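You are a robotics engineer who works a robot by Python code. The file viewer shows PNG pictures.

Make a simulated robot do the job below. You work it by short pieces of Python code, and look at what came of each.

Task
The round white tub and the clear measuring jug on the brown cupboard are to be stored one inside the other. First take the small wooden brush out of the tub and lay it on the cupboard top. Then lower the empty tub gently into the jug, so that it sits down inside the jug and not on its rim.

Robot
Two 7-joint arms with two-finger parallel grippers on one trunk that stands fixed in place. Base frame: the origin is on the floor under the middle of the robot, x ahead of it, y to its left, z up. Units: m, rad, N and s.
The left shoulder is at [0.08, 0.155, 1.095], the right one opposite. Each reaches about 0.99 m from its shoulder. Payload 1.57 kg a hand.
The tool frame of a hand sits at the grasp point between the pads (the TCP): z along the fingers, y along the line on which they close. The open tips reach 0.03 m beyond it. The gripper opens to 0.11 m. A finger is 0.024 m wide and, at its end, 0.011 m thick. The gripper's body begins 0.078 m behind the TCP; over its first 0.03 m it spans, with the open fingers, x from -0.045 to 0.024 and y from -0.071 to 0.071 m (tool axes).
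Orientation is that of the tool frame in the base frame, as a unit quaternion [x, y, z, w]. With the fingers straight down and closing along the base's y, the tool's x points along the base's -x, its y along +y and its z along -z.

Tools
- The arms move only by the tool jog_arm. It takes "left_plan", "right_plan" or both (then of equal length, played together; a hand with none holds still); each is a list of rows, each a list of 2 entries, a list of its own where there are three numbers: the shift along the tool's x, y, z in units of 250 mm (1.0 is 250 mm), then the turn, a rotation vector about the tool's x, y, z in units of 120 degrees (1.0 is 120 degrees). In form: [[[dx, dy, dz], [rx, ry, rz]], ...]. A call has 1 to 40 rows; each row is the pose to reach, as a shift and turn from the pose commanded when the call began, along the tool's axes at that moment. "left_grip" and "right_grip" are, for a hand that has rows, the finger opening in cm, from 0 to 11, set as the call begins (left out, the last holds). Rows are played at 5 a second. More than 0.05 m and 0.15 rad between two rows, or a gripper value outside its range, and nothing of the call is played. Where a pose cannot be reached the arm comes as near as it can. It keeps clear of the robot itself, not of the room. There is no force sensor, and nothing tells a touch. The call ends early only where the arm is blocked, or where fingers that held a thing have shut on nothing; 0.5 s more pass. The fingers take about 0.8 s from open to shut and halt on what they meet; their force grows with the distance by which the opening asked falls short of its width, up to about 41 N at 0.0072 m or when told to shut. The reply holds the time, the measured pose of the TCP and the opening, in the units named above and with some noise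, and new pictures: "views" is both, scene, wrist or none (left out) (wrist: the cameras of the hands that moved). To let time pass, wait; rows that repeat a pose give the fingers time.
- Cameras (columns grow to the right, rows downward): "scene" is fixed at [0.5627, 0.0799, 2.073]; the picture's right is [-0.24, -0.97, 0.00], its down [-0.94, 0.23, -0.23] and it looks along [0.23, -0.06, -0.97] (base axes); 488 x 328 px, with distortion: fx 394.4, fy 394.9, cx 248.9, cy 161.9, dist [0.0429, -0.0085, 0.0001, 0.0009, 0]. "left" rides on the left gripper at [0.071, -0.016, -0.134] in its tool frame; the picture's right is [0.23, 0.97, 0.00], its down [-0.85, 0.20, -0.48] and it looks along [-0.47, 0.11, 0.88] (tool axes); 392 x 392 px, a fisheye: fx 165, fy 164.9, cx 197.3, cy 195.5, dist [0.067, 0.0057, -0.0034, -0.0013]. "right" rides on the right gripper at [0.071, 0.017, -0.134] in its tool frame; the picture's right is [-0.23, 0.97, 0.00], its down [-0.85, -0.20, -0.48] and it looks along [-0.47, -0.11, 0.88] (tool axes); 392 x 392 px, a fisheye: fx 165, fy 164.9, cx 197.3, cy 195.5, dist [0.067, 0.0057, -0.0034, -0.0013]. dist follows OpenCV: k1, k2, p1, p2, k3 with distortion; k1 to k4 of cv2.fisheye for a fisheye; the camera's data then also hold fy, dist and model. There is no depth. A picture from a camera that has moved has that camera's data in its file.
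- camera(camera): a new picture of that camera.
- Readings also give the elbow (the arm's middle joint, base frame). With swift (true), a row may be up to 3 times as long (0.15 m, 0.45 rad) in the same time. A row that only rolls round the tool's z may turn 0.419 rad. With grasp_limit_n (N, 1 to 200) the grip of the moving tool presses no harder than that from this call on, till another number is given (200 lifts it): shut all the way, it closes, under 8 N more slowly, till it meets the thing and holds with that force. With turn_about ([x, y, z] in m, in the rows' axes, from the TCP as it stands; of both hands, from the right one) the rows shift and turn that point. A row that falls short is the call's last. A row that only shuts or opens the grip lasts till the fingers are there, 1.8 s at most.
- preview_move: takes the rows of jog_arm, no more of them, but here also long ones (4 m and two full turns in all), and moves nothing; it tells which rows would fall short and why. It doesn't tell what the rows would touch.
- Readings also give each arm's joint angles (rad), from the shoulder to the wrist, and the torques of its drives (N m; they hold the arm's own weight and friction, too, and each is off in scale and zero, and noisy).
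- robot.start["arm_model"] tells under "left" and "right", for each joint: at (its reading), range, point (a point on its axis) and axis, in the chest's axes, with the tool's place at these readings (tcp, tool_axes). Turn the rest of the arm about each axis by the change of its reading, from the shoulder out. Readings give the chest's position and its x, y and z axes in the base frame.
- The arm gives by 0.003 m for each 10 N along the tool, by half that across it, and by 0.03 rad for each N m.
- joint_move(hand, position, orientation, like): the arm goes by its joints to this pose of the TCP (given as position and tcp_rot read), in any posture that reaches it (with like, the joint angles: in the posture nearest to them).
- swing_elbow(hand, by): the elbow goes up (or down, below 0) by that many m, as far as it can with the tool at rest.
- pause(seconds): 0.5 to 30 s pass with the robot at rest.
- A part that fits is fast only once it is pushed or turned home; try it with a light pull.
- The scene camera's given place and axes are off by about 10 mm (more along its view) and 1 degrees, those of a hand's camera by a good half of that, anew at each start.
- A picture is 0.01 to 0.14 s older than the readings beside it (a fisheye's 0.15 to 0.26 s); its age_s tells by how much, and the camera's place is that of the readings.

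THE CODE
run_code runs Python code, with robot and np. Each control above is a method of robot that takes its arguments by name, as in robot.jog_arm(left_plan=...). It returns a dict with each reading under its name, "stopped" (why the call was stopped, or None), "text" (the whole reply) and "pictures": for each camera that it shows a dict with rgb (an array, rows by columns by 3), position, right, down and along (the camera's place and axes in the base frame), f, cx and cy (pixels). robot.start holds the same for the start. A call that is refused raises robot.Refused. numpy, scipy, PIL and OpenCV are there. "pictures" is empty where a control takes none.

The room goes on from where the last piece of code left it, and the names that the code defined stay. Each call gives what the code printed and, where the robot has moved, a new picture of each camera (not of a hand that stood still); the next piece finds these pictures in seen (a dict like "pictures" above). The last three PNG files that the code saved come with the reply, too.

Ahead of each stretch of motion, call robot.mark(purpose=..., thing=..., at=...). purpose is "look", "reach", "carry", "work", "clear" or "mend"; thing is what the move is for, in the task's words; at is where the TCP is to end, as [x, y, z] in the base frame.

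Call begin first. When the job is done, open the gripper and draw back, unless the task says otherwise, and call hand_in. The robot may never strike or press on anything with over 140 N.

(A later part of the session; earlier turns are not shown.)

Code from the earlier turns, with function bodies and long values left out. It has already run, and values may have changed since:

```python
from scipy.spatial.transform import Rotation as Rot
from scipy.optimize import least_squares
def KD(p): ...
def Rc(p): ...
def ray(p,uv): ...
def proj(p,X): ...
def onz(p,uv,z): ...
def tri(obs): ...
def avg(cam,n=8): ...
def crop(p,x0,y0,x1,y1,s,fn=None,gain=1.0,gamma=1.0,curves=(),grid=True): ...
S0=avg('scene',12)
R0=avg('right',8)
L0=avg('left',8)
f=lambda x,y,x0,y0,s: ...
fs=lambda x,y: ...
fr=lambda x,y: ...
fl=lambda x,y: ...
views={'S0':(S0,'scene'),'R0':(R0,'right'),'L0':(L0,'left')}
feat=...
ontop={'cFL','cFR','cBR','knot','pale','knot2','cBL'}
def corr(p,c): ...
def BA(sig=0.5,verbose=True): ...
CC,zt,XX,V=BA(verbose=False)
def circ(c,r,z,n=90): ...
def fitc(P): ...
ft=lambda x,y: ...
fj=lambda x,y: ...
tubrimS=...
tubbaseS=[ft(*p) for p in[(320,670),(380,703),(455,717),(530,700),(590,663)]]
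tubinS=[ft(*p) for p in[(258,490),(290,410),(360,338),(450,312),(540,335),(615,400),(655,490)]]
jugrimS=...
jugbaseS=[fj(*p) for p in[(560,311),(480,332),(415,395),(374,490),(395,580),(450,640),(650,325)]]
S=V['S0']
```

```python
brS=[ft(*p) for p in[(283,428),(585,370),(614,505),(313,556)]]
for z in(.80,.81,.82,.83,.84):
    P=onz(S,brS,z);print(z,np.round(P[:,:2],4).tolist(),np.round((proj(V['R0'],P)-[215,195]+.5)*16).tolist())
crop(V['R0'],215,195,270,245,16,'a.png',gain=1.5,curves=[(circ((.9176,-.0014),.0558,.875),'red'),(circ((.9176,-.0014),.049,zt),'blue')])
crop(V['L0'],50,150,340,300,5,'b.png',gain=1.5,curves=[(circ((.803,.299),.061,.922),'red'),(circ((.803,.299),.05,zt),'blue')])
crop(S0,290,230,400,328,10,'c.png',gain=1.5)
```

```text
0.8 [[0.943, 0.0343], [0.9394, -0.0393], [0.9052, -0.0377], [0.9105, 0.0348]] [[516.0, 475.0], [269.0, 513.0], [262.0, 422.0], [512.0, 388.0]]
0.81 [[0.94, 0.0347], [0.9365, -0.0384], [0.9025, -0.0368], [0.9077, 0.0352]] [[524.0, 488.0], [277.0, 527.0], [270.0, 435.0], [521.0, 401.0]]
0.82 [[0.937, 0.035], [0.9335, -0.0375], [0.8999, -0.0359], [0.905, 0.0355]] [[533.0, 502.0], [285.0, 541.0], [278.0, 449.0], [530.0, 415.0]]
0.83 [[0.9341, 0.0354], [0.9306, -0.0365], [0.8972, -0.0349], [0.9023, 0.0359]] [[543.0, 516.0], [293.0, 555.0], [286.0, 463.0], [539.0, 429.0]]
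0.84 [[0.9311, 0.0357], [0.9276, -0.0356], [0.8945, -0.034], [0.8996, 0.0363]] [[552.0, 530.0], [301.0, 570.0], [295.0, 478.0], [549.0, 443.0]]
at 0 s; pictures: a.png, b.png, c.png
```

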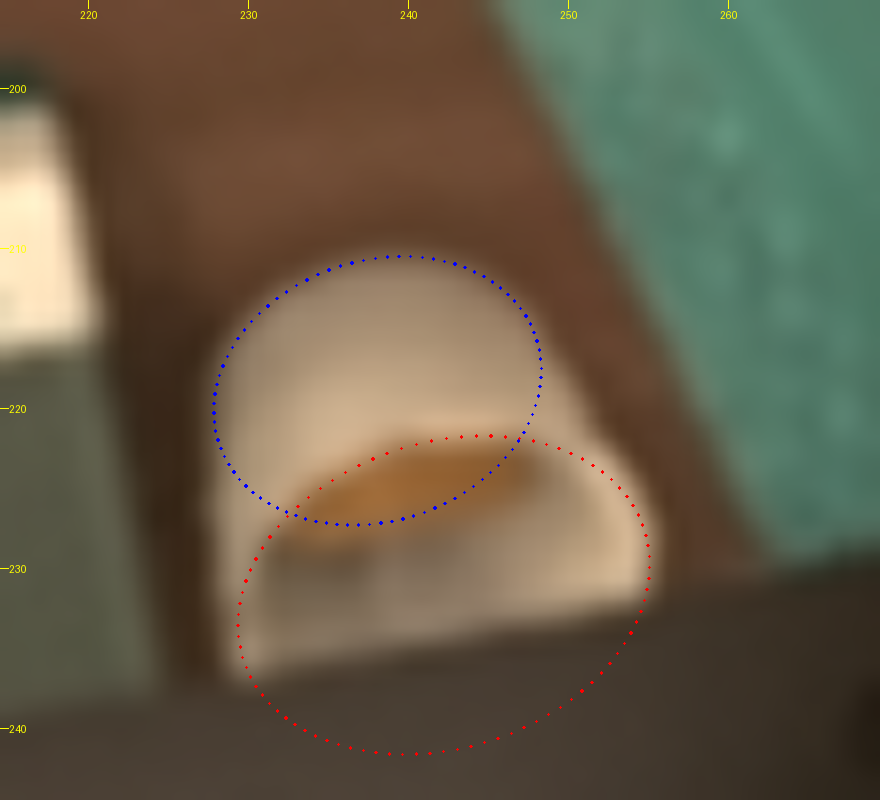

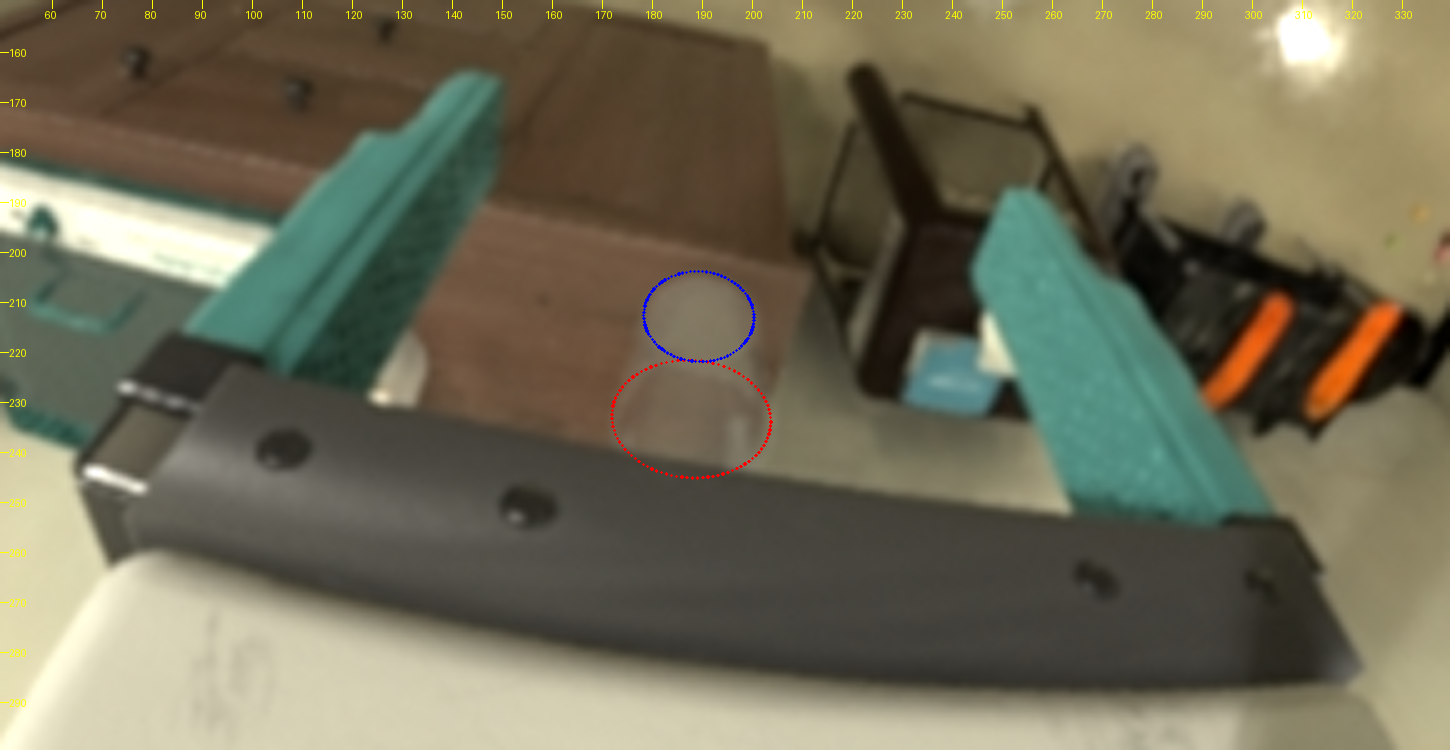

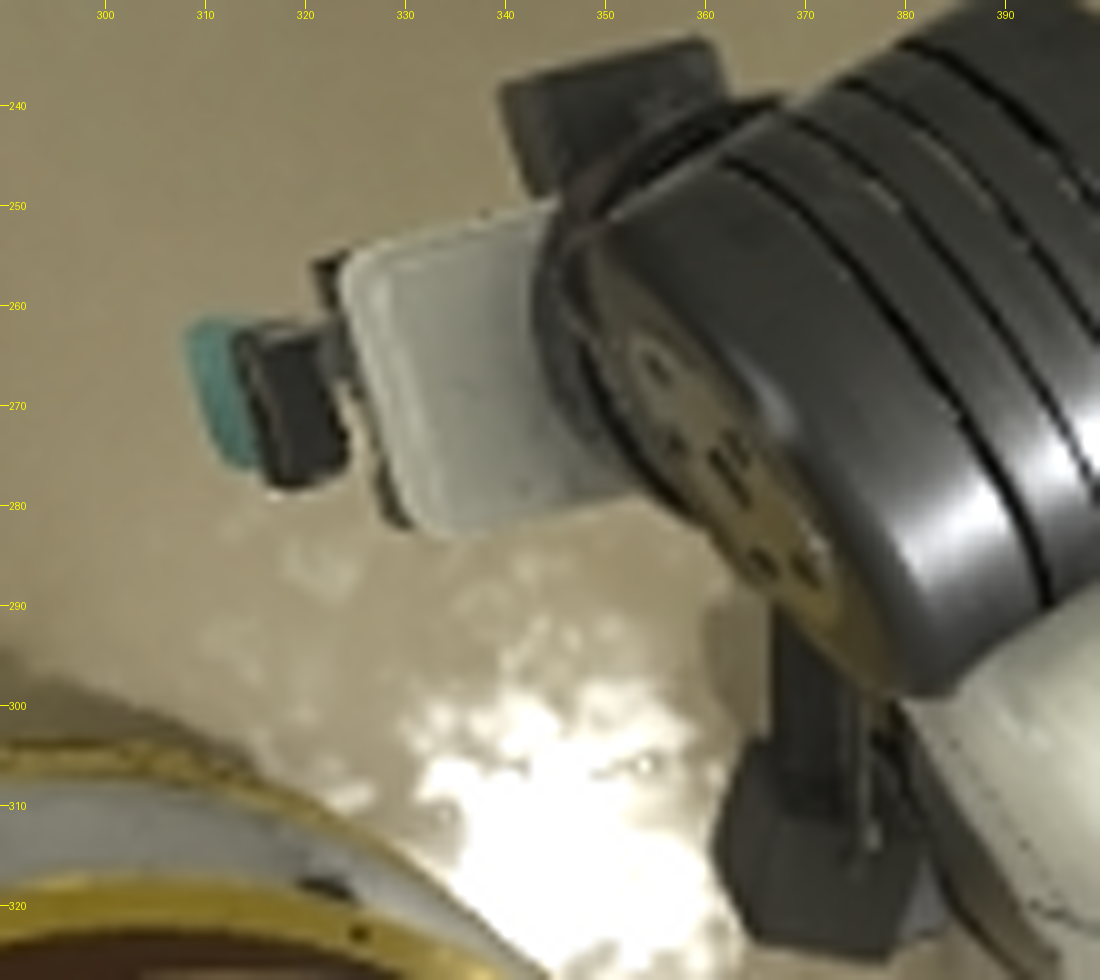

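```python
st=robot.start
def pose(r,h='left'): return np.array(r[h+'_position']),Rot.from_quat(r[h+'_tcp_rot']).as_matrix()
p0,R0t=pose(st)
def intool(p,tp,tR):
    q=dict(p);q['position']=tR.T@(p['position']-tp)
    for k in('right','down','along'):q[k]=tR.T@p[k]
    return q
LT=intool(V['L0'],p0,R0t);LTn=intool(L0,p0,R0t)
def onplane(p,uv,ax,val):
    d=np.atleast_2d(ray(p,uv));t=(val-p['position'][ax])/d[:,ax];return p['position']+d*t[:,None]
fb=lambda x,y:f(x,y,50,150,5)
for cam in(LTn,LT):
    print('outer -y',np.round(onplane(cam,[fb(*p) for p in[(490,72),(455,71),(435,88),(405,128),(365,131),(320,178),(185,330)]],0,.012),4).tolist())
    print('inner face -y',np.round(onplane(cam,[fb(*p) for p in[(497,76),(504,100),(500,170),(352,390),(280,372)]],1,-.055),4).tolist())
    print('outer +y',np.round(onplane(cam,[fb(*p) for p in[(1005,190),(1035,189),(1050,205),(1105,275),(1135,288),(1275,515)]],0,.012),4).tolist())
    print('inner face +y',np.round(onplane(cam,[fb(*p) for p in[(1010,190),(997,205),(971,268),(1072,512),(1200,518)]],1,.055),4).tolist())
def fk(q,h='left'):
    m=st['arm_model'][h];R=np.eye(3);t=np.zeros(3);pts=[]
    for i in range(7):
        a=np.array(m['axis'][i]);a/=np.linalg.norm(a);p=np.array(m['point'][i])
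        pts.append(R@p+t)
        Ri=Rot.from_rotvec(a*(q[i]-m['at'][i])).as_matrix();t=R@(p-Ri@p)+t;R=R@Ri
    C=np.array(st['chest axes']).T;c=np.array(st['chest position'])
    return C@(R@np.array(m['tcp'])+t)+c,C@R@np.array(m['tool_axes']).T,np.array(pts)@C.T+c
print(fk(st['left_joint angles']))
RD=np.diag([-1.,1,-1])
def ori(tilt=0,roll=0,az=0):
    # roll about the vertical (deg, ccw from above), then fingers lean by tilt toward azimuth az
    ax=np.array([np.sin(np.radians(az)),-np.cos(np.radians(az)),0])
    return Rot.from_rotvec(ax*np.radians(tilt)).as_matrix()@Rot.from_euler('z',roll,degrees=True).as_matrix()@RD
def row(pc,Rc_,p,R): return [(Rc_.T@(np.array(p)-pc)/.25).tolist(),(Rot.from_matrix(Rc_.T@R).as_rotvec()/np.radians(120)).tolist()]
for P,t,az in[((.917,0,.84),0,-10),((.917,0,.84),20,-10),((.917,0,.84),26,-10),((.917,0,.84),30,-10),((.917,.054,.87),30,0),((.803,.299,.89),0,0),((.803,.299,1.03),0,0),((.803,.299,1.03),8,10)]:
    try: print(P,t,robot.preview_move(left_plan=[row(p0,R0t,P,ori(t,0,az))])['text'])
    except robot.Refused as e: print(P,t,'ref',e)
```

```text
outer -y [[0.012, -0.0558, 0.0241], [0.012, -0.0622, 0.0208], [0.012, -0.0627, 0.0101], [0.012, -0.0613, -0.0096], [0.012, -0.0668, -0.0137], [0.012, -0.0664, -0.0318], [0.012, -0.0654, -0.0699]]
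inner face -y [[0.0101, -0.055, 0.0275], [0.0012, -0.055, 0.0371], [-0.0183, -0.055, 0.0413], [-0.012, -0.055, -0.0479], [0.0075, -0.055, -0.0679]]
outer +y [[0.012, 0.0545, 0.0209], [0.012, 0.0635, 0.0258], [0.012, 0.0646, 0.0185], [0.012, 0.0662, -0.0096], [0.012, 0.0718, -0.0123], [0.012, 0.0689, -0.0697]]
inner face +y [[0.0127, 0.055, 0.0197], [0.0074, 0.055, 0.0229], [-0.009, 0.055, 0.0229], [-0.0102, 0.055, -0.0495], [0.0118, 0.055, -0.0711]]
outer -y [[0.012, -0.0535, 0.0182], [0.012, -0.0597, 0.0153], [0.012, -0.0603, 0.0052], [0.012, -0.059, -0.0132], [0.012, -0.0644, -0.017], [0.012, -0.0642, -0.034], [0.012, -0.0636, -0.0705]]
inner face -y [[0.0064, -0.055, 0.0311], [-0.0027, -0.055, 0.0406], [-0.0225, -0.055, 0.0445], [-0.0149, -0.055, -0.046], [0.005, -0.055, -0.0659]]
outer +y [[0.012, 0.0516, 0.0146], [0.012, 0.0601, 0.0191], [0.012, 0.0612, 0.0124], [0.012, 0.0632, -0.0138], [0.012, 0.0685, -0.0163], [0.012, 0.0666, -0.0706]]
inner face +y [[0.0103, 0.055, 0.0197], [0.0049, 0.055, 0.0228], [-0.0114, 0.055, 0.0227], [-0.0118, 0.055, -0.0492], [0.0103, 0.055, -0.0704]]
(array([0.4411837 , 0.25527283, 1.26248356]), array([[-1.00000493e+00, -6.68613142e-04,  3.03018363e-03],
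       [-6.71384442e-04,  9.99999772e-01, -4.30500864e-04],
       [-3.02985486e-03, -4.32419182e-04, -1.00000511e+00]]), array([[0.07937168, 0.13115615, 0.94606628],
       [0.07943189, 0.15510065, 1.09415983],
       [0.07201165, 0.17373386, 1.21006649],
       [0.09303358, 0.22091905, 1.48242034],
       [0.20496073, 0.23635977, 1.51561127],
       [0.44044647, 0.25532606, 1.50548483],
       [0.44069956, 0.25538194, 1.43548439]]))
(0.917, 0, 0.84) 0 left hand would fall short: row 1 (row 1: the arm is stretched; short by 0.148 m and 0.0 rad; no clear posture reaches the last pose from here)
(0.917, 0, 0.84) 20 left hand would fall short: row 1 (row 1: the arm is stretched; short by 0.036 m and 0.017 rad; no clear posture reaches the last pose from here; it does with the tool turned by [0.0, -0.524, 0.035] rad about the base axes)
(0.917, 0, 0.84) 26 every row is in reach
(0.917, 0, 0.84) 30 every row is in reach
(0.917, 0.054, 0.87) 30 every row is in reach
(0.803, 0.299, 0.89) 0 every row is in reach
(0.803, 0.299, 1.03) 0 left hand would fall short: row 1 (row 1: the arm is stretched; short by 0.019 m and 0.0 rad; no clear posture reaches the last pose from here; it does with the tool turned by [0.367, -0.367, 0.0] rad about the base axes)
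(0.803, 0.299, 1.03) 8 every row is in reach
at 0 s; pictures: scene
```

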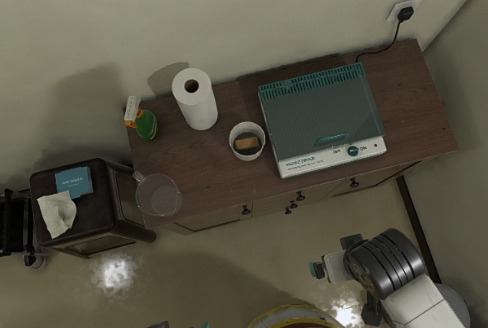

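```python
from scipy.ndimage import gaussian_filter1d
cmd=[p0.copy(),R0t.copy()]
def path(wps,step=.035,astep=.12,rnd=.012,nmin=3):
    P=[cmd[0]]+[np.array(w[0],float) for w in wps];Rs=[cmd[1]]+[w[1] for w in wps]
    A=[Rot.from_matrix(cmd[1].T@R).as_rotvec() for R in Rs]
    Q=np.c_[np.array(P),np.array(A)]
    def ln(Q):
        d=np.diff(Q,axis=0);return np.r_[0,np.cumsum(np.maximum(np.linalg.norm(d[:,:3],axis=1),np.linalg.norm(d[:,3:],axis=1)*step/astep)+1e-9)]
    s=ln(Q);u=np.linspace(0,s[-1],600);D=np.array([np.interp(u,s,Q[:,i]) for i in range(6)]).T
    if len(wps)>1:
        E=np.r_[2*D[0]-D[:0:-1],D,2*D[-1]-D[-2::-1]];D=gaussian_filter1d(E,min(rnd/(u[1]),100),axis=0)[599:1199]
    s=ln(D);n=max(nmin,int(np.ceil(s[-1]/step*1.3)))
    t=np.linspace(0,1,400);v=np.minimum(1,np.minimum(t,1-t)/.23);c=np.cumsum(v);c/=c[-1]
    ss=np.interp(np.arange(1,n+1)/n,t,c)*s[-1]
    O=np.array([np.interp(ss,s,D[:,i]) for i in range(6)]).T;O[-1]=Q[-1]
    return [(o[:3],cmd[1]@Rot.from_rotvec(o[3:]).as_matrix()) for o in O]
def brief(r):
    print({k:r[k] for k in r if k.startswith('left_') or k in('stopped','clock')})
def go(wps,grip=None,limit=None,dry=False,**kw):
    global last
    pl=path(wps,**kw);rows=[row(cmd[0],cmd[1],p,R) for p,R in pl]
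    t=robot.preview_move(left_plan=rows)['text']
    if dry or 'every row is in reach' not in t: print(len(rows),'rows; NOT MOVED:',t);return None
    a={}
    if grip is not None:a['left_grip']=grip
    if limit is not None:a['grasp_limit_n']=limit
    r=robot.jog_arm(left_plan=rows,**a);last=r;brief(r)
    if r['stopped']: print(r['text']);cmd[:]=pose(r)
    else: cmd[:]=pl[-1]
    return r
def grip(g,limit=None):
    global last
    a={} if limit is None else {'grasp_limit_n':limit}
    r=robot.jog_arm(left_plan=[[[0,0,0],[0,0,0]]],left_grip=g,**a);last=r;brief(r);return r
Rp=Rot.from_euler('x',-4,degrees=True).as_matrix()@ori(30,0,0);print(Rp[:,2])
robot.mark(purpose='reach',thing='round white tub',at=[.914,.053,.87])
r=go([((.885,.058,.945),Rp)],grip=4.0,step=.042)
```

```text
[ 0.5        -0.06041088 -0.86391581]
{'stopped': None, 'clock': 4.7, 'left_position': [0.8843, 0.0579, 0.947], 'left_tcp_rot': [-0.009, 0.965, -0.034, 0.261], 'left_grip_width': 0.0399, 'left_joint angles': [-0.155, 1.026, -0.051, 1.007, -0.187, 0.599, 0.244], 'left_joint torques': [-4.26, -28.75, 1.4, -9.57, 0.03, -0.52, 0.04], 'left_elbow': [0.4304, 0.1311, 1.2728]}
at 5 s; pictures: scene, left
```

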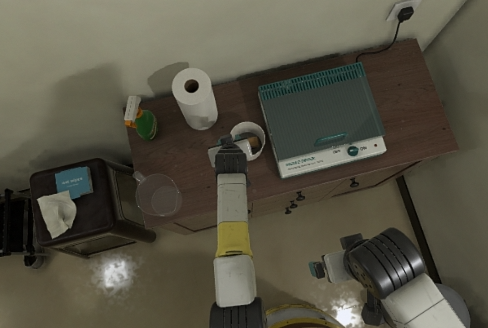

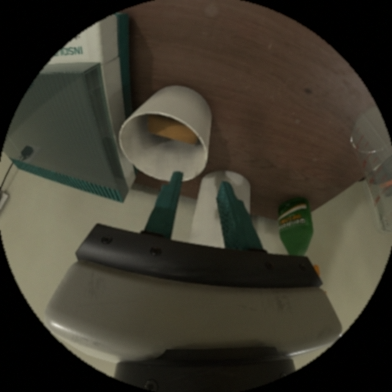

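```python
L1=avg('left',8);S1=avg('scene',6);pose1=pose(last)
views['L1']=(L1,'left');L1c=corr(L1,CC['left'])
print(L1['position'],pose1[0]+pose1[1]@[.071,-.016,-.134])
crop(L1c,105,70,255,220,7,'a.png',gain=1.5,curves=[(circ((.9176,-.0014),.0558,.875),'red'),(circ((.9176,-.0014),.049,zt),'blue')])
crop(L1c,0,0,392,300,4,'b.png',gain=1.7,gamma=.9,curves=[(circ((.803,.299),.061,.922),'red'),(circ((.803,.299),.05,zt),'blue'),(np.array([XX['knot'],XX['pale'],onz(S,ft(105,243),zt)]),'yellow')])
crop(S1,190,100,290,200,10,'c.png',gain=1.5)
```

```text
[0.7554 0.0475 1.0275] [0.75543055 0.04760643 1.02786845]
at 5 s; pictures: a.png, b.png, c.png
```

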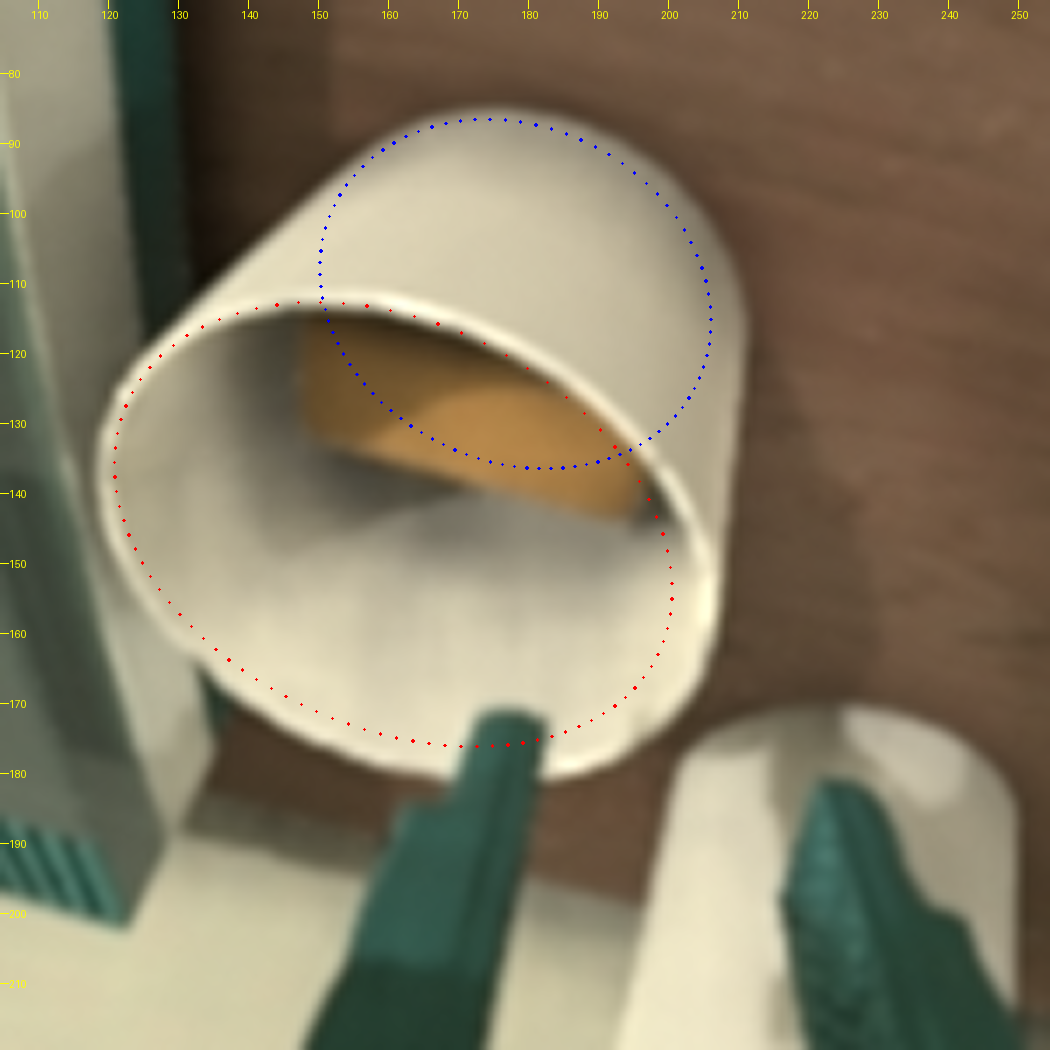

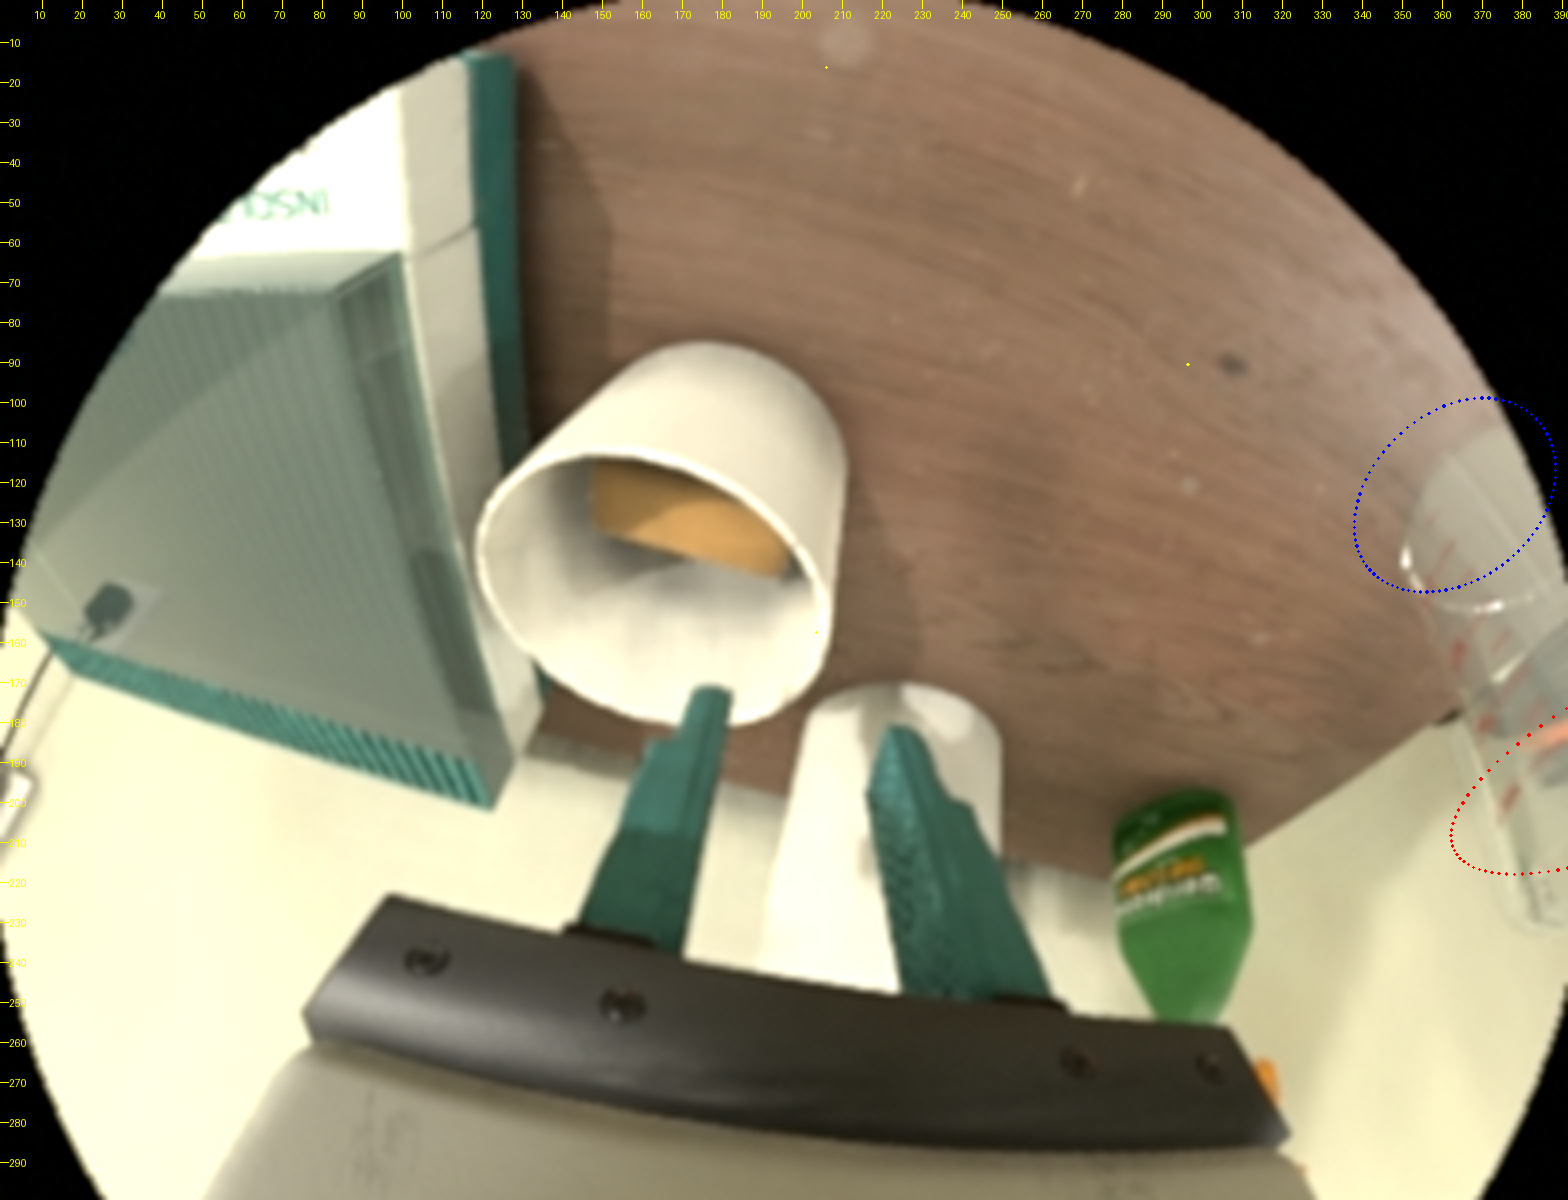

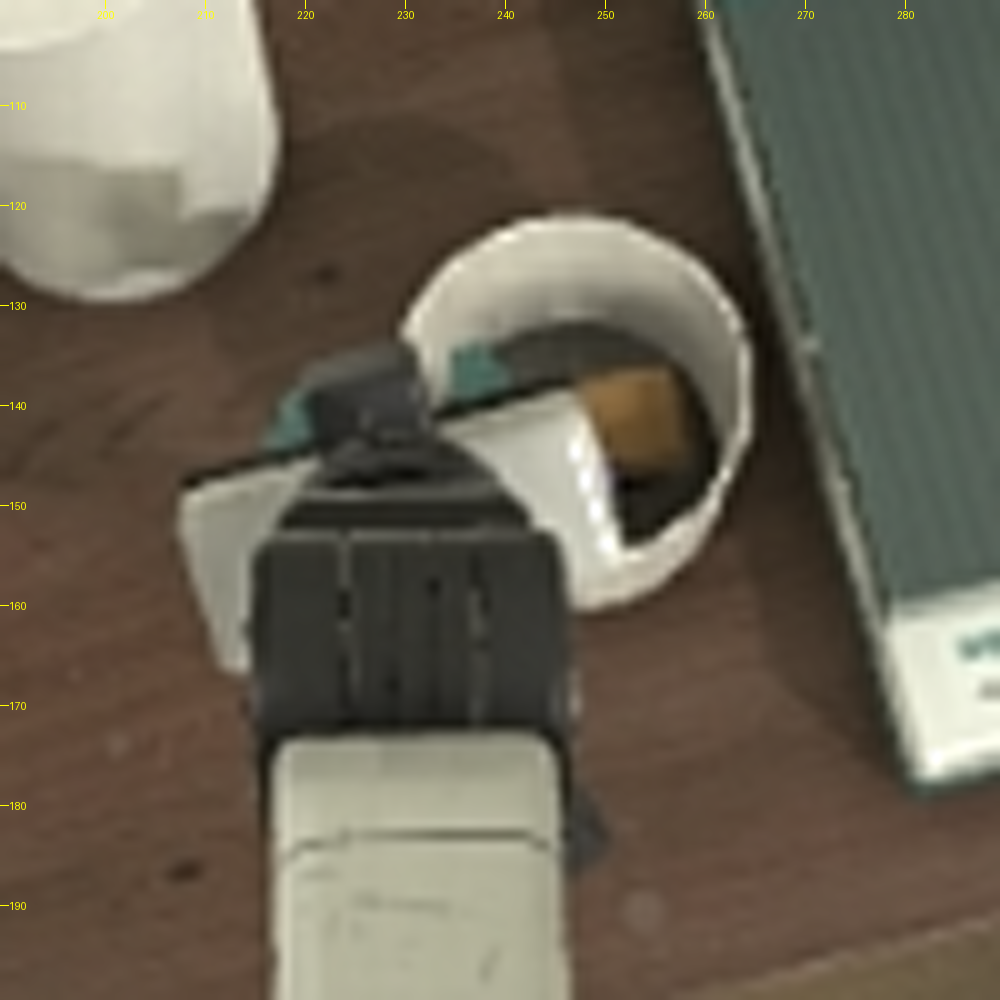

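```python
f1=lambda x,y:f(x,y,0,0,4); fs1=lambda x,y:f(x,y,190,100,10); fa=lambda x,y:f(x,y,105,70,7)
feat['knot'].update(S0=fs1(183,871),L1=f1(1231,364))
feat['pale'].update(S0=fs1(644,911),L1=f1(846,42))
feat['pale2']={'S0':fs1(118,743),'L1':f1(1189,486)}
feat['pale3']={'S0':fj(670,68),'L1':f1(1259,638)}
feat['plug']['L1']=f1(108,605)
feat['lid']={'S0':fs(775,260),'L1':f1(492,812)}
ontop|={'pale2','pale3'}
frt=lambda x,y:f(x,y,215,195,16);frj=lambda x,y:f(x,y,280,165,16);flj=lambda x,y:f(x,y,160,195,16)
# circles: (centre name, radius name, height name or None, view, points, sigma)
par={'tub0':[.917,.003],'jug':[.80,.30],'trim':.0555,'tbase':.049,'th':.092,'jrim':.061,'jbase':.05,'jh':.14}
cobs=[('tub0','trim','th','S0',tubrimS,.6),('tub0','tbase',None,'S0',tubbaseS,.7),
('tub0','trim','th','L1',[fa(*p) for p in[(320,295),(400,301),(480,325),(560,369),(620,420),(680,500),(707,580),(700,670),(620,752),(560,772),(430,766),(330,738),(240,690),(165,622),(115,540),(104,470),(120,400),(170,343),(240,308)]],1.),
('tub0','tbase',None,'L1',[fa(*p) for p in[(420,120),(500,105),(580,121),(660,167),(720,235)]],1.2),
('jug','jrim','jh','S0',jugrimS,.5),('jug','jbase',None,'S0',jugbaseS,.7),
('jug','jbase',None,'L0',[flj(*p) for p in[(330,225),(400,168),(470,151),(560,175),(640,240)]],1.),
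('jug','jbase',None,'R0',[frj(*p) for p in[(160,380),(190,290),(260,210),(340,182),(180,450)]],1.),
('jug','jrim','jh','R0',[frj(*p) for p in[(392,680),(410,740),(450,785),(700,365),(770,420)]],1.),
('jug','jrim','jh','L1',[f1(1540,922),f1(1520,908)],1.5),
]
def BA2(sig=.5,verbose=True):
    names=list(feat);cams=['scene','right','left']
    X0=np.array([tri([(views[v][0],uv) for v,uv in feat[n].items()])[0] for n in names])
    pk=list(par);pv=np.concatenate([np.atleast_1d(par[k]) for k in pk]);ix=np.r_[0,np.cumsum([np.size(par[k]) for k in pk])]
    vk=[v for v in views if v[0]=='L'];nv=6*len(vk)
    pri=np.array([[.007,.007,.014,.012,.012,.012],[.003,.003,.005,.007,.007,.007],[.003,.003,.005,.007,.007,.007]])
    vp=np.array([.0004]*3+[.0015]*3)
    def un(x):
        C=x[:18].reshape(3,6);pp=x[19:19+len(pv)];P={k:pp[ix[i]:ix[i+1]].squeeze() for i,k in enumerate(pk)}
        E=x[19+len(pv):19+len(pv)+nv].reshape(-1,6);X=x[19+len(pv)+nv:].reshape(-1,3)
        V={v:corr(p,C[cams.index(c)]+(E[vk.index(v)] if v in vk else 0)) for v,(p,c) in views.items()}
        return C,x[18],P,E,X,V
    def cres(o,zt,P,V):
        c,r,h,v,pts,s=o;z=zt+(P[h] if h else 0)
        Q=np.atleast_2d(onz(V[v],pts,z));d=Q[:,:2]-P[c];n=np.linalg.norm(d,axis=1);u=d/n[:,None]
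        A=np.c_[P[c]+u*P[r],Q[:,2]];a=np.atleast_2d(proj(V[v],A));b=np.atleast_2d(proj(V[v],A+1e-4*np.c_[-u[:,1],u[:,0],0*n]))-a
        b/=np.linalg.norm(b,axis=1,keepdims=True);e=np.array(pts)-a
        return e[:,0]*b[:,1]-e[:,1]*b[:,0]
    def res(x):
        C,zt,P,E,X,V=un(x);r=[(C/pri).ravel(),(E/vp).ravel()]
        for n,Q in zip(names,X):
            for v,uv in feat[n].items(): r.append((proj(V[v],Q)-uv)/sig)
            if n in ontop: r.append([(Q[2]-zt)/.001])
        for o in cobs:r.append(cres(o,zt,P,V)/o[5])
        return np.concatenate(r)
    o=least_squares(res,np.r_[np.zeros(18),.79,pv,np.zeros(nv),X0.ravel()],loss='soft_l1',x_scale=.003,max_nfev=40)
    sd=np.sqrt(np.diag(np.linalg.inv(o.jac.T@o.jac)));C,zt,P,E,X,V=un(o.x)
    print('zt',round(zt,4),round(sd[18],4));print(np.round(C,4));print({k:(np.round(v,4).tolist(),np.round(sd[19+ix[i]],4).item()) for i,(k,v) in enumerate(P.items())})
    X=dict(zip(names,X))
    if verbose:
        for n in names: print(n,np.round(X[n],4),{v:np.round(proj(V[v],X[n])-uv,1).tolist() for v,uv in feat[n].items()})
        for ob in cobs: print(ob[:4],np.round(cres(ob,zt,P,V),1))
    return dict(zip(cams,C)),zt,P,X,V
CC,zt,PP,XX,V=BA2()
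```

```text
zt 0.804 0.0048
[[-0.0013  0.0034  0.014  -0.0057 -0.0004  0.0004]
 [ 0.0009 -0.0002 -0.0089  0.0039  0.0017 -0.012 ]
 [-0.0012 -0.0005  0.0001 -0.0094 -0.0015 -0.0036]]
{'tub0': ([0.9025, 0.0041], 0.0042), 'jug': ([0.7892, 0.2968], 0.0041), 'trim': (0.0549, 0.0006), 'tbase': (0.0491, 0.0013), 'th': (0.0876, 0.0025), 'jrim': (0.059, 0.0007), 'jbase': (0.0488, 0.001), 'jh': (0.14, 0.003)}
cFL [0.7187 0.3775 0.804 ] {'S0': [0.0, -0.1], 'R0': [0.0, -0.3], 'L0': [-0.0, 0.1]}
cFR [ 0.727  -0.658   0.8039] {'S0': [-0.7, -0.2], 'R0': [-0.4, 0.2], 'L0': [-0.7, -1.3]}
cBR [ 1.1367 -0.658   0.8038] {'S0': [-0.1, 0.0], 'L0': [-0.8, 0.2]}
kL [0.7154 0.0565 0.6532] {'S0': [-0.1, 0.1], 'R0': [-0.1, 0.1]}
kR [ 0.7156 -0.3434  0.6626] {'S0': [0.1, 0.1], 'R0': [-0.1, -0.1], 'L0': [0.2, 0.4]}
k1 [ 0.7151 -0.144   0.6596] {'S0': [0.2, 0.0], 'R0': [0.1, -0.2], 'L0': [0.1, 0.3]}
k2 [ 0.7138 -0.1425  0.4302] {'S0': [-0.0, 0.0], 'R0': [-0.0, 0.1], 'L0': [0.0, -0.0]}
k3 [ 0.7129 -0.1417  0.2021] {'S0': [-0.0, -0.1], 'R0': [0.0, -0.2], 'L0': [-0.1, -0.0]}
dial [ 0.7895 -0.3044  0.8756] {'S0': [0.3, 0.0], 'R0': [0.3, -0.0], 'L0': [0.1, 0.1]}
plug [ 1.2484 -0.6681  0.7831] {'S0': [0.3, 0.1], 'L0': [12.5, -16.0], 'L1': [0.0, 9.9]}
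knot [0.8005 0.1585 0.8037] {'S0': [0.1, 0.1], 'L0': [-0.3, 0.2], 'L1': [0.1, 0.1]}
pale [0.7529 0.0171 0.8038] {'S0': [0.3, -0.2], 'R0': [0.2, 0.3], 'L1': [0.1, -0.1]}
floor [0.7362 0.3692 0.0727] {'S0': [0.3, -0.1], 'R0': [0.1, -0.0], 'L0': [0.5, 0.1]}
pale2 [0.847  0.1713 0.8041] {'S0': [-0.3, 0.1], 'L1': [-0.1, -0.1]}
pale3 [0.8952 0.2468 0.8042] {'S0': [-0.2, 0.1], 'L1': [-0.1, -0.1]}
lid [ 1.0544 -0.0702  0.9058] {'S0': [0.2, 0.0], 'L1': [0.1, 0.1]}
('tub0', 'trim', 'th', 'S0') [ 0.   0.1  0.2  0.2  0.1  0.   0.2  0.2  0.3 -0.   0.   0.2  0.2  0.
 -0.1 -0.1]
('tub0', 'tbase', None, 'S0') [-0.3 -0.3 -0.4 -0.2 -0.1]
('tub0', 'trim', 'th', 'L1') [-0.1 -0.3 -0.4 -0.3 -0.1  0.   0.2 -0.4 -0.5 -0.5  0.4  0.2 -0.1 -0.2
 -0.4 -0.1 -0.   0.3  0.2]
('tub0', 'tbase', None, 'L1') [-0.1  0.1  0.5  0.7  0.4]
('jug', 'jrim', 'jh', 'S0') [-0.2 -0.3  0.1  0.3  0.2  0.1 -0.3 -0.2 -0.1  0.2 -0. ]
('jug', 'jbase', None, 'S0') [-0.  -0.2  0.2 -0.3  0.   0.3 -0.3]
('jug', 'jbase', None, 'L0') [ 0.3 -0.  -0.3  0.  -0.2]
('jug', 'jbase', None, 'R0') [-0.   0.3  0.2  0.3  0. ]
('jug', 'jrim', 'jh', 'R0') [ 0.1  0.3  0.3 -0.4  0.4]
('jug', 'jrim', 'jh', 'L1') [-1.4  0.7]
at 5 s; pictures: none, as the robot has not moved
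```

```python
del feat['plug']['L1']
CC,zt,PP,XX,V=BA2(verbose=False)
def fingers(p,R,w):
    o=[]
    for s in(-1,1):
        for x in(-.012,.012):
            for y in(w/2,w/2+.011):
                o+=[[x,s*y,z] for z in np.linspace(-.01,.03,7)]
    return p+np.array(o)@R.T
F=fingers(*pose1,.04)
tubc=lambda c:[(circ(c,PP['trim'],zt+PP['th']),'red'),(circ(c,PP['tbase'],zt),'blue')]
crop(V['L1'],105,70,265,240,7,'a.png',gain=1.5,curves=tubc(PP['tub0'])+[(F,'yellow')])
crop(corr(S1,CC['scene']),200,110,280,180,14,'b.png',gain=1.5,curves=tubc(PP['tub0'])+[(F,'yellow')])
S=V['S0']
for z in(.83,.84,.845,.85):
    P=onz(S,brS,z);print(z,np.round(P[:,:2],4).tolist(),np.round((proj(V['L1'],P)-[105,70]+.5)*7).tolist())
```

```text
zt 0.8067 0.0048
[[-0.0014  0.0037  0.0169 -0.0058  0.0002 -0.0007]
 [ 0.0009  0.0001 -0.0092  0.0029  0.0019 -0.0125]
 [-0.0011 -0.0006 -0.0009 -0.0104 -0.0036 -0.0026]]
{'tub0': ([0.9014, 0.0039], 0.0042), 'jug': ([0.788, 0.2953], 0.0041), 'trim': (0.0548, 0.0006), 'tbase': (0.0495, 0.0013), 'th': (0.0856, 0.0024), 'jrim': (0.0587, 0.0007), 'jbase': (0.0483, 0.0009), 'jh': (0.1391, 0.003)}
0.83 [[0.9228, 0.0389], [0.9195, -0.0322], [0.8866, -0.0308], [0.8914, 0.0393]] [[638.0, 496.0], [330.0, 406.0], [336.0, 280.0], [669.0, 382.0]]
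0.84 [[0.9199, 0.0392], [0.9166, -0.0313], [0.8839, -0.0299], [0.8888, 0.0397]] [[633.0, 515.0], [317.0, 423.0], [322.0, 295.0], [664.0, 399.0]]
0.845 [[0.9184, 0.0394], [0.9152, -0.0308], [0.8826, -0.0294], [0.8874, 0.0398]] [[630.0, 525.0], [310.0, 432.0], [314.0, 302.0], [662.0, 408.0]]
0.85 [[0.9169, 0.0396], [0.9137, -0.0304], [0.8813, -0.0289], [0.8861, 0.04]] [[627.0, 536.0], [303.0, 442.0], [306.0, 311.0], [659.0, 418.0]]
at 5 s; pictures: a.png, b.png
```

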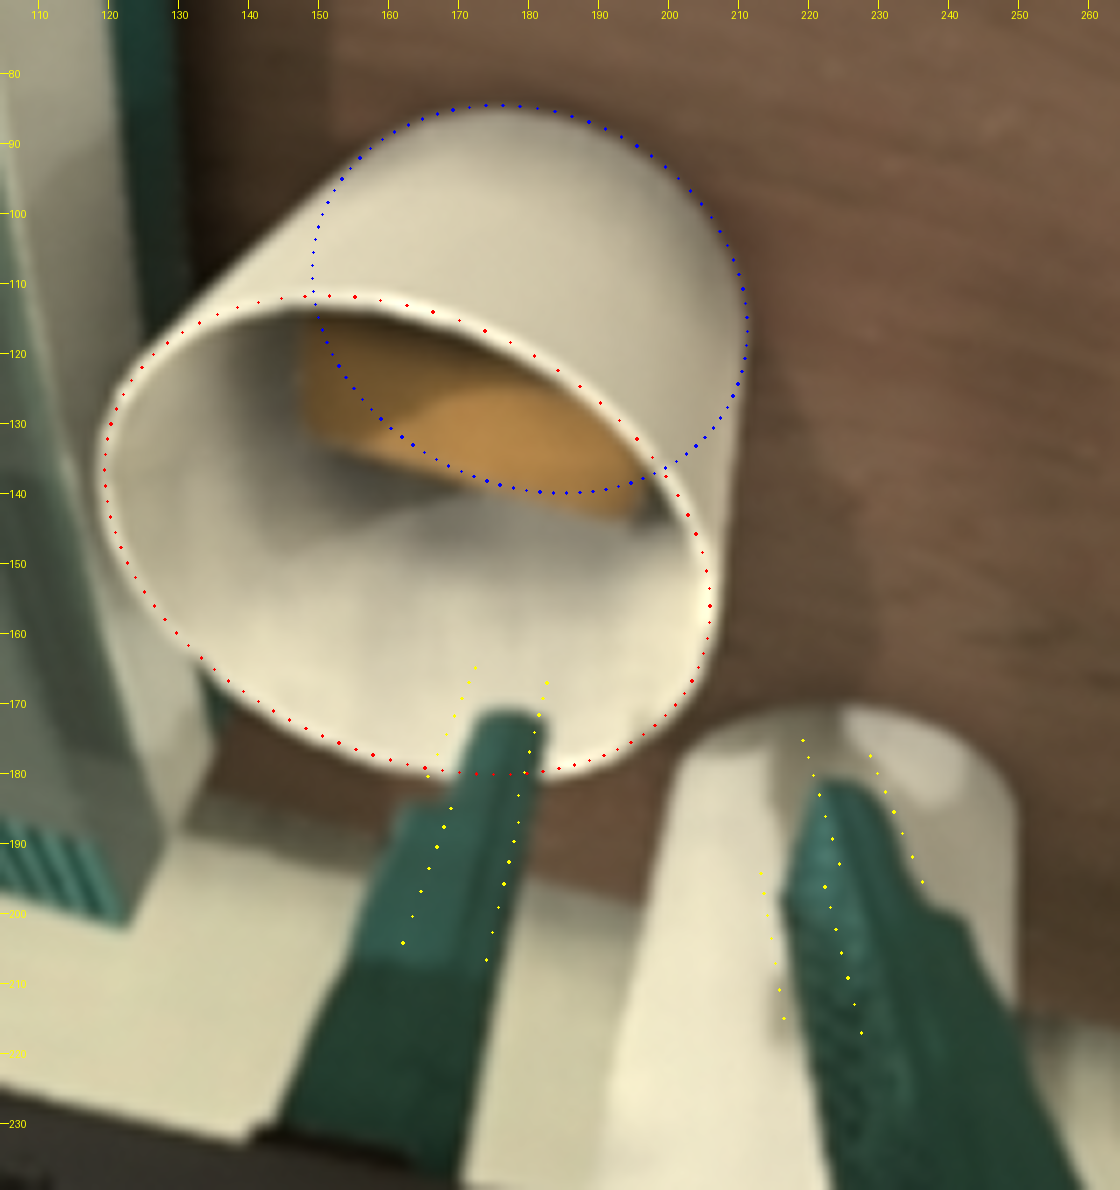

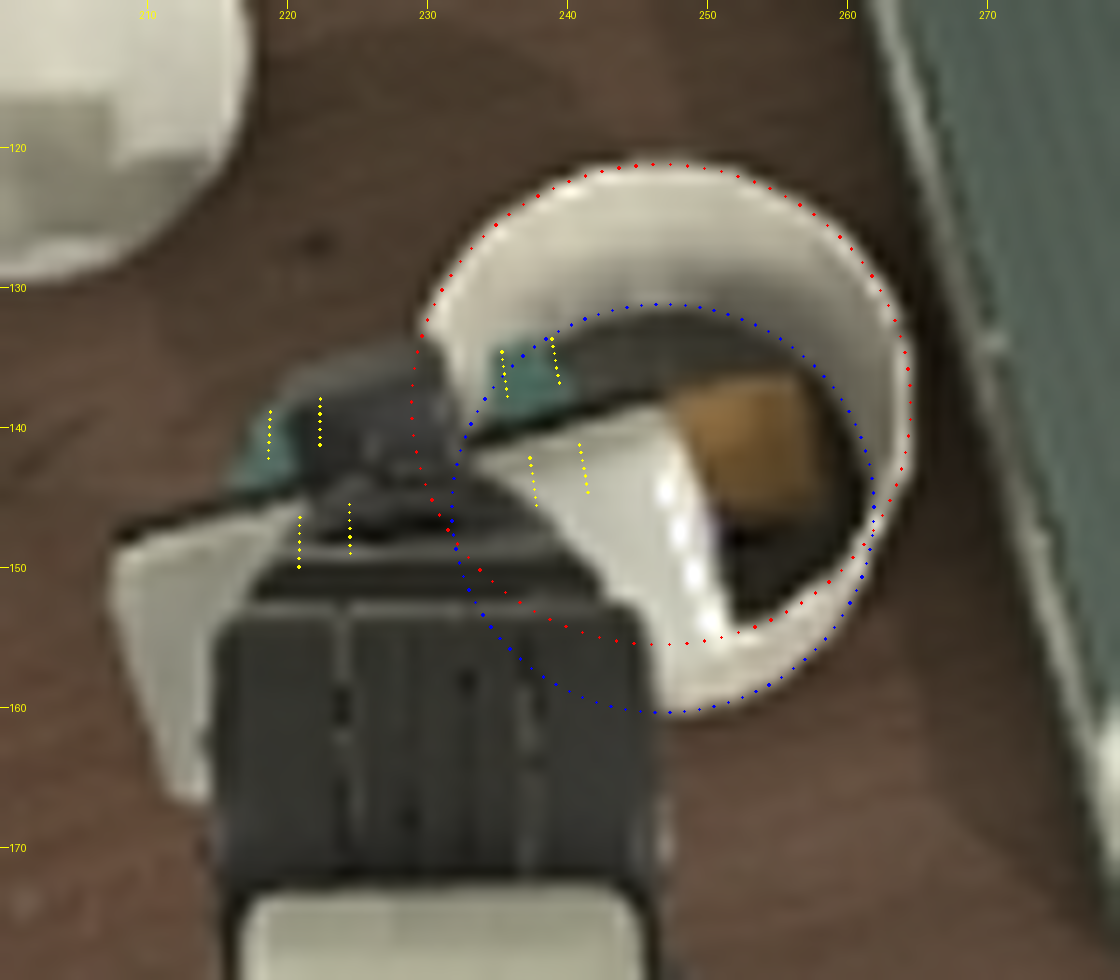

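```python
Pg=np.array([.8975,.0577,.889])
robot.mark(purpose='reach',thing='round white tub',at=Pg.tolist())
r=go([(Pg,Rp)],step=.02)
if r and not r['stopped']:
    r=grip(0,30)
    L2=avg('left',6);pose2=pose(last)
    crop(corr(L2,CC['left']),50,80,290,280,5,'a.png',gain=1.5,curves=tubc(PP['tub0']))
```

```text
{'stopped': None, 'clock': 5.8, 'left_position': [0.8974, 0.0577, 0.8892], 'left_tcp_rot': [-0.008, 0.965, -0.035, 0.26], 'left_grip_width': 0.0399, 'left_joint angles': [-0.141, 1.141, -0.051, 0.937, -0.185, 0.555, 0.239], 'left_joint torques': [-4.12, -30.92, 1.38, -9.04, 0.04, -0.71, 0.1], 'left_elbow': [0.4498, 0.1257, 1.2301]}
{'stopped': None, 'clock': 8.1, 'left_position': [0.8977, 0.0562, 0.8891], 'left_tcp_rot': [-0.009, 0.966, -0.033, 0.258], 'left_grip_width': 0.0059, 'left_joint angles': [-0.14, 1.145, -0.051, 0.925, -0.185, 0.565, 0.237], 'left_joint torques': [-4.2, -30.84, 1.4, -9.24, 0.04, -0.61, 0.08], 'left_elbow': [0.4508, 0.1268, 1.2293]}
at 8 s; pictures: scene, left, a.png
```

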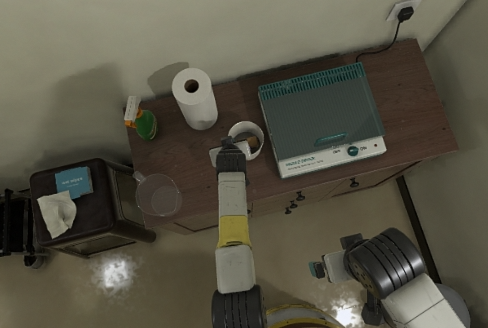

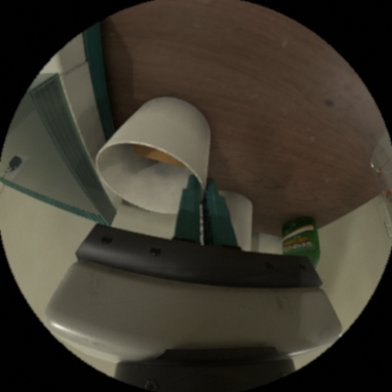

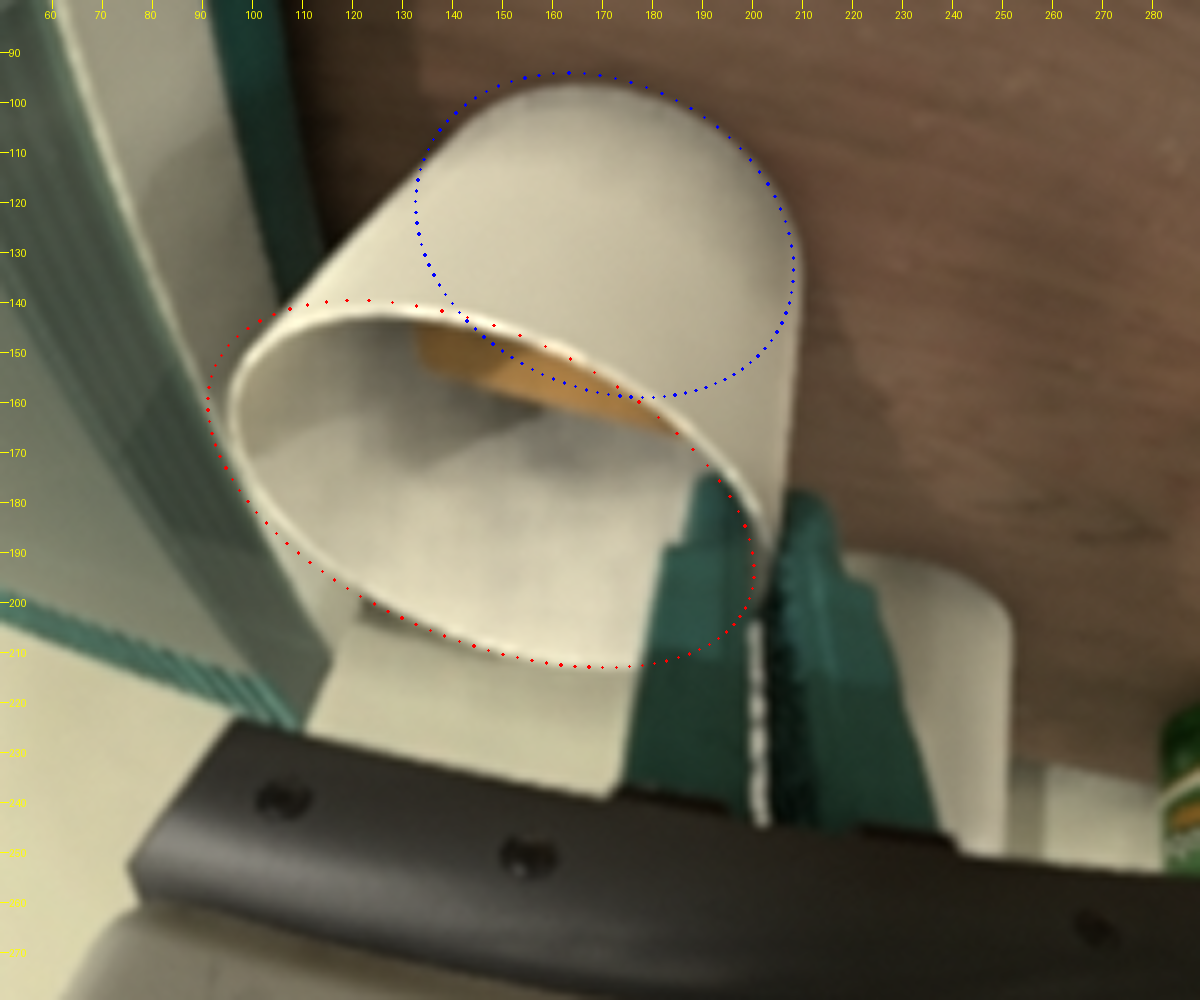

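```python
Pt=np.array([.781,.143,.889])
robot.mark(purpose='carry',thing='round white tub',at=Pt.tolist())
r=go([(Pg+[0,0,.022],Rp),(Pt+[0,0,.022],Rp),(Pt,Rp)],step=.018,rnd=.008)
L3=avg('left',6);pose3=pose(last)
c1=PP['tub0']+(Pt-Pg)[:2]
crop(corr(L3,CC['left']),50,20,392,280,4,'a.png',gain=1.5,curves=tubc(c1))
```

```text
{'stopped': None, 'clock': 11.1, 'left_position': [0.7808, 0.1429, 0.8898], 'left_tcp_rot': [-0.009, 0.966, -0.033, 0.258], 'left_grip_width': 0.0059, 'left_joint angles': [-0.035, 0.822, -0.054, 1.583, -0.204, 0.216, 0.171], 'left_joint torques': [-4.11, -26.03, 1.53, -8.1, 0.12, -0.65, 0.1], 'left_elbow': [0.3948, 0.1827, 1.3335]}
at 11 s; pictures: scene, left, a.png
```

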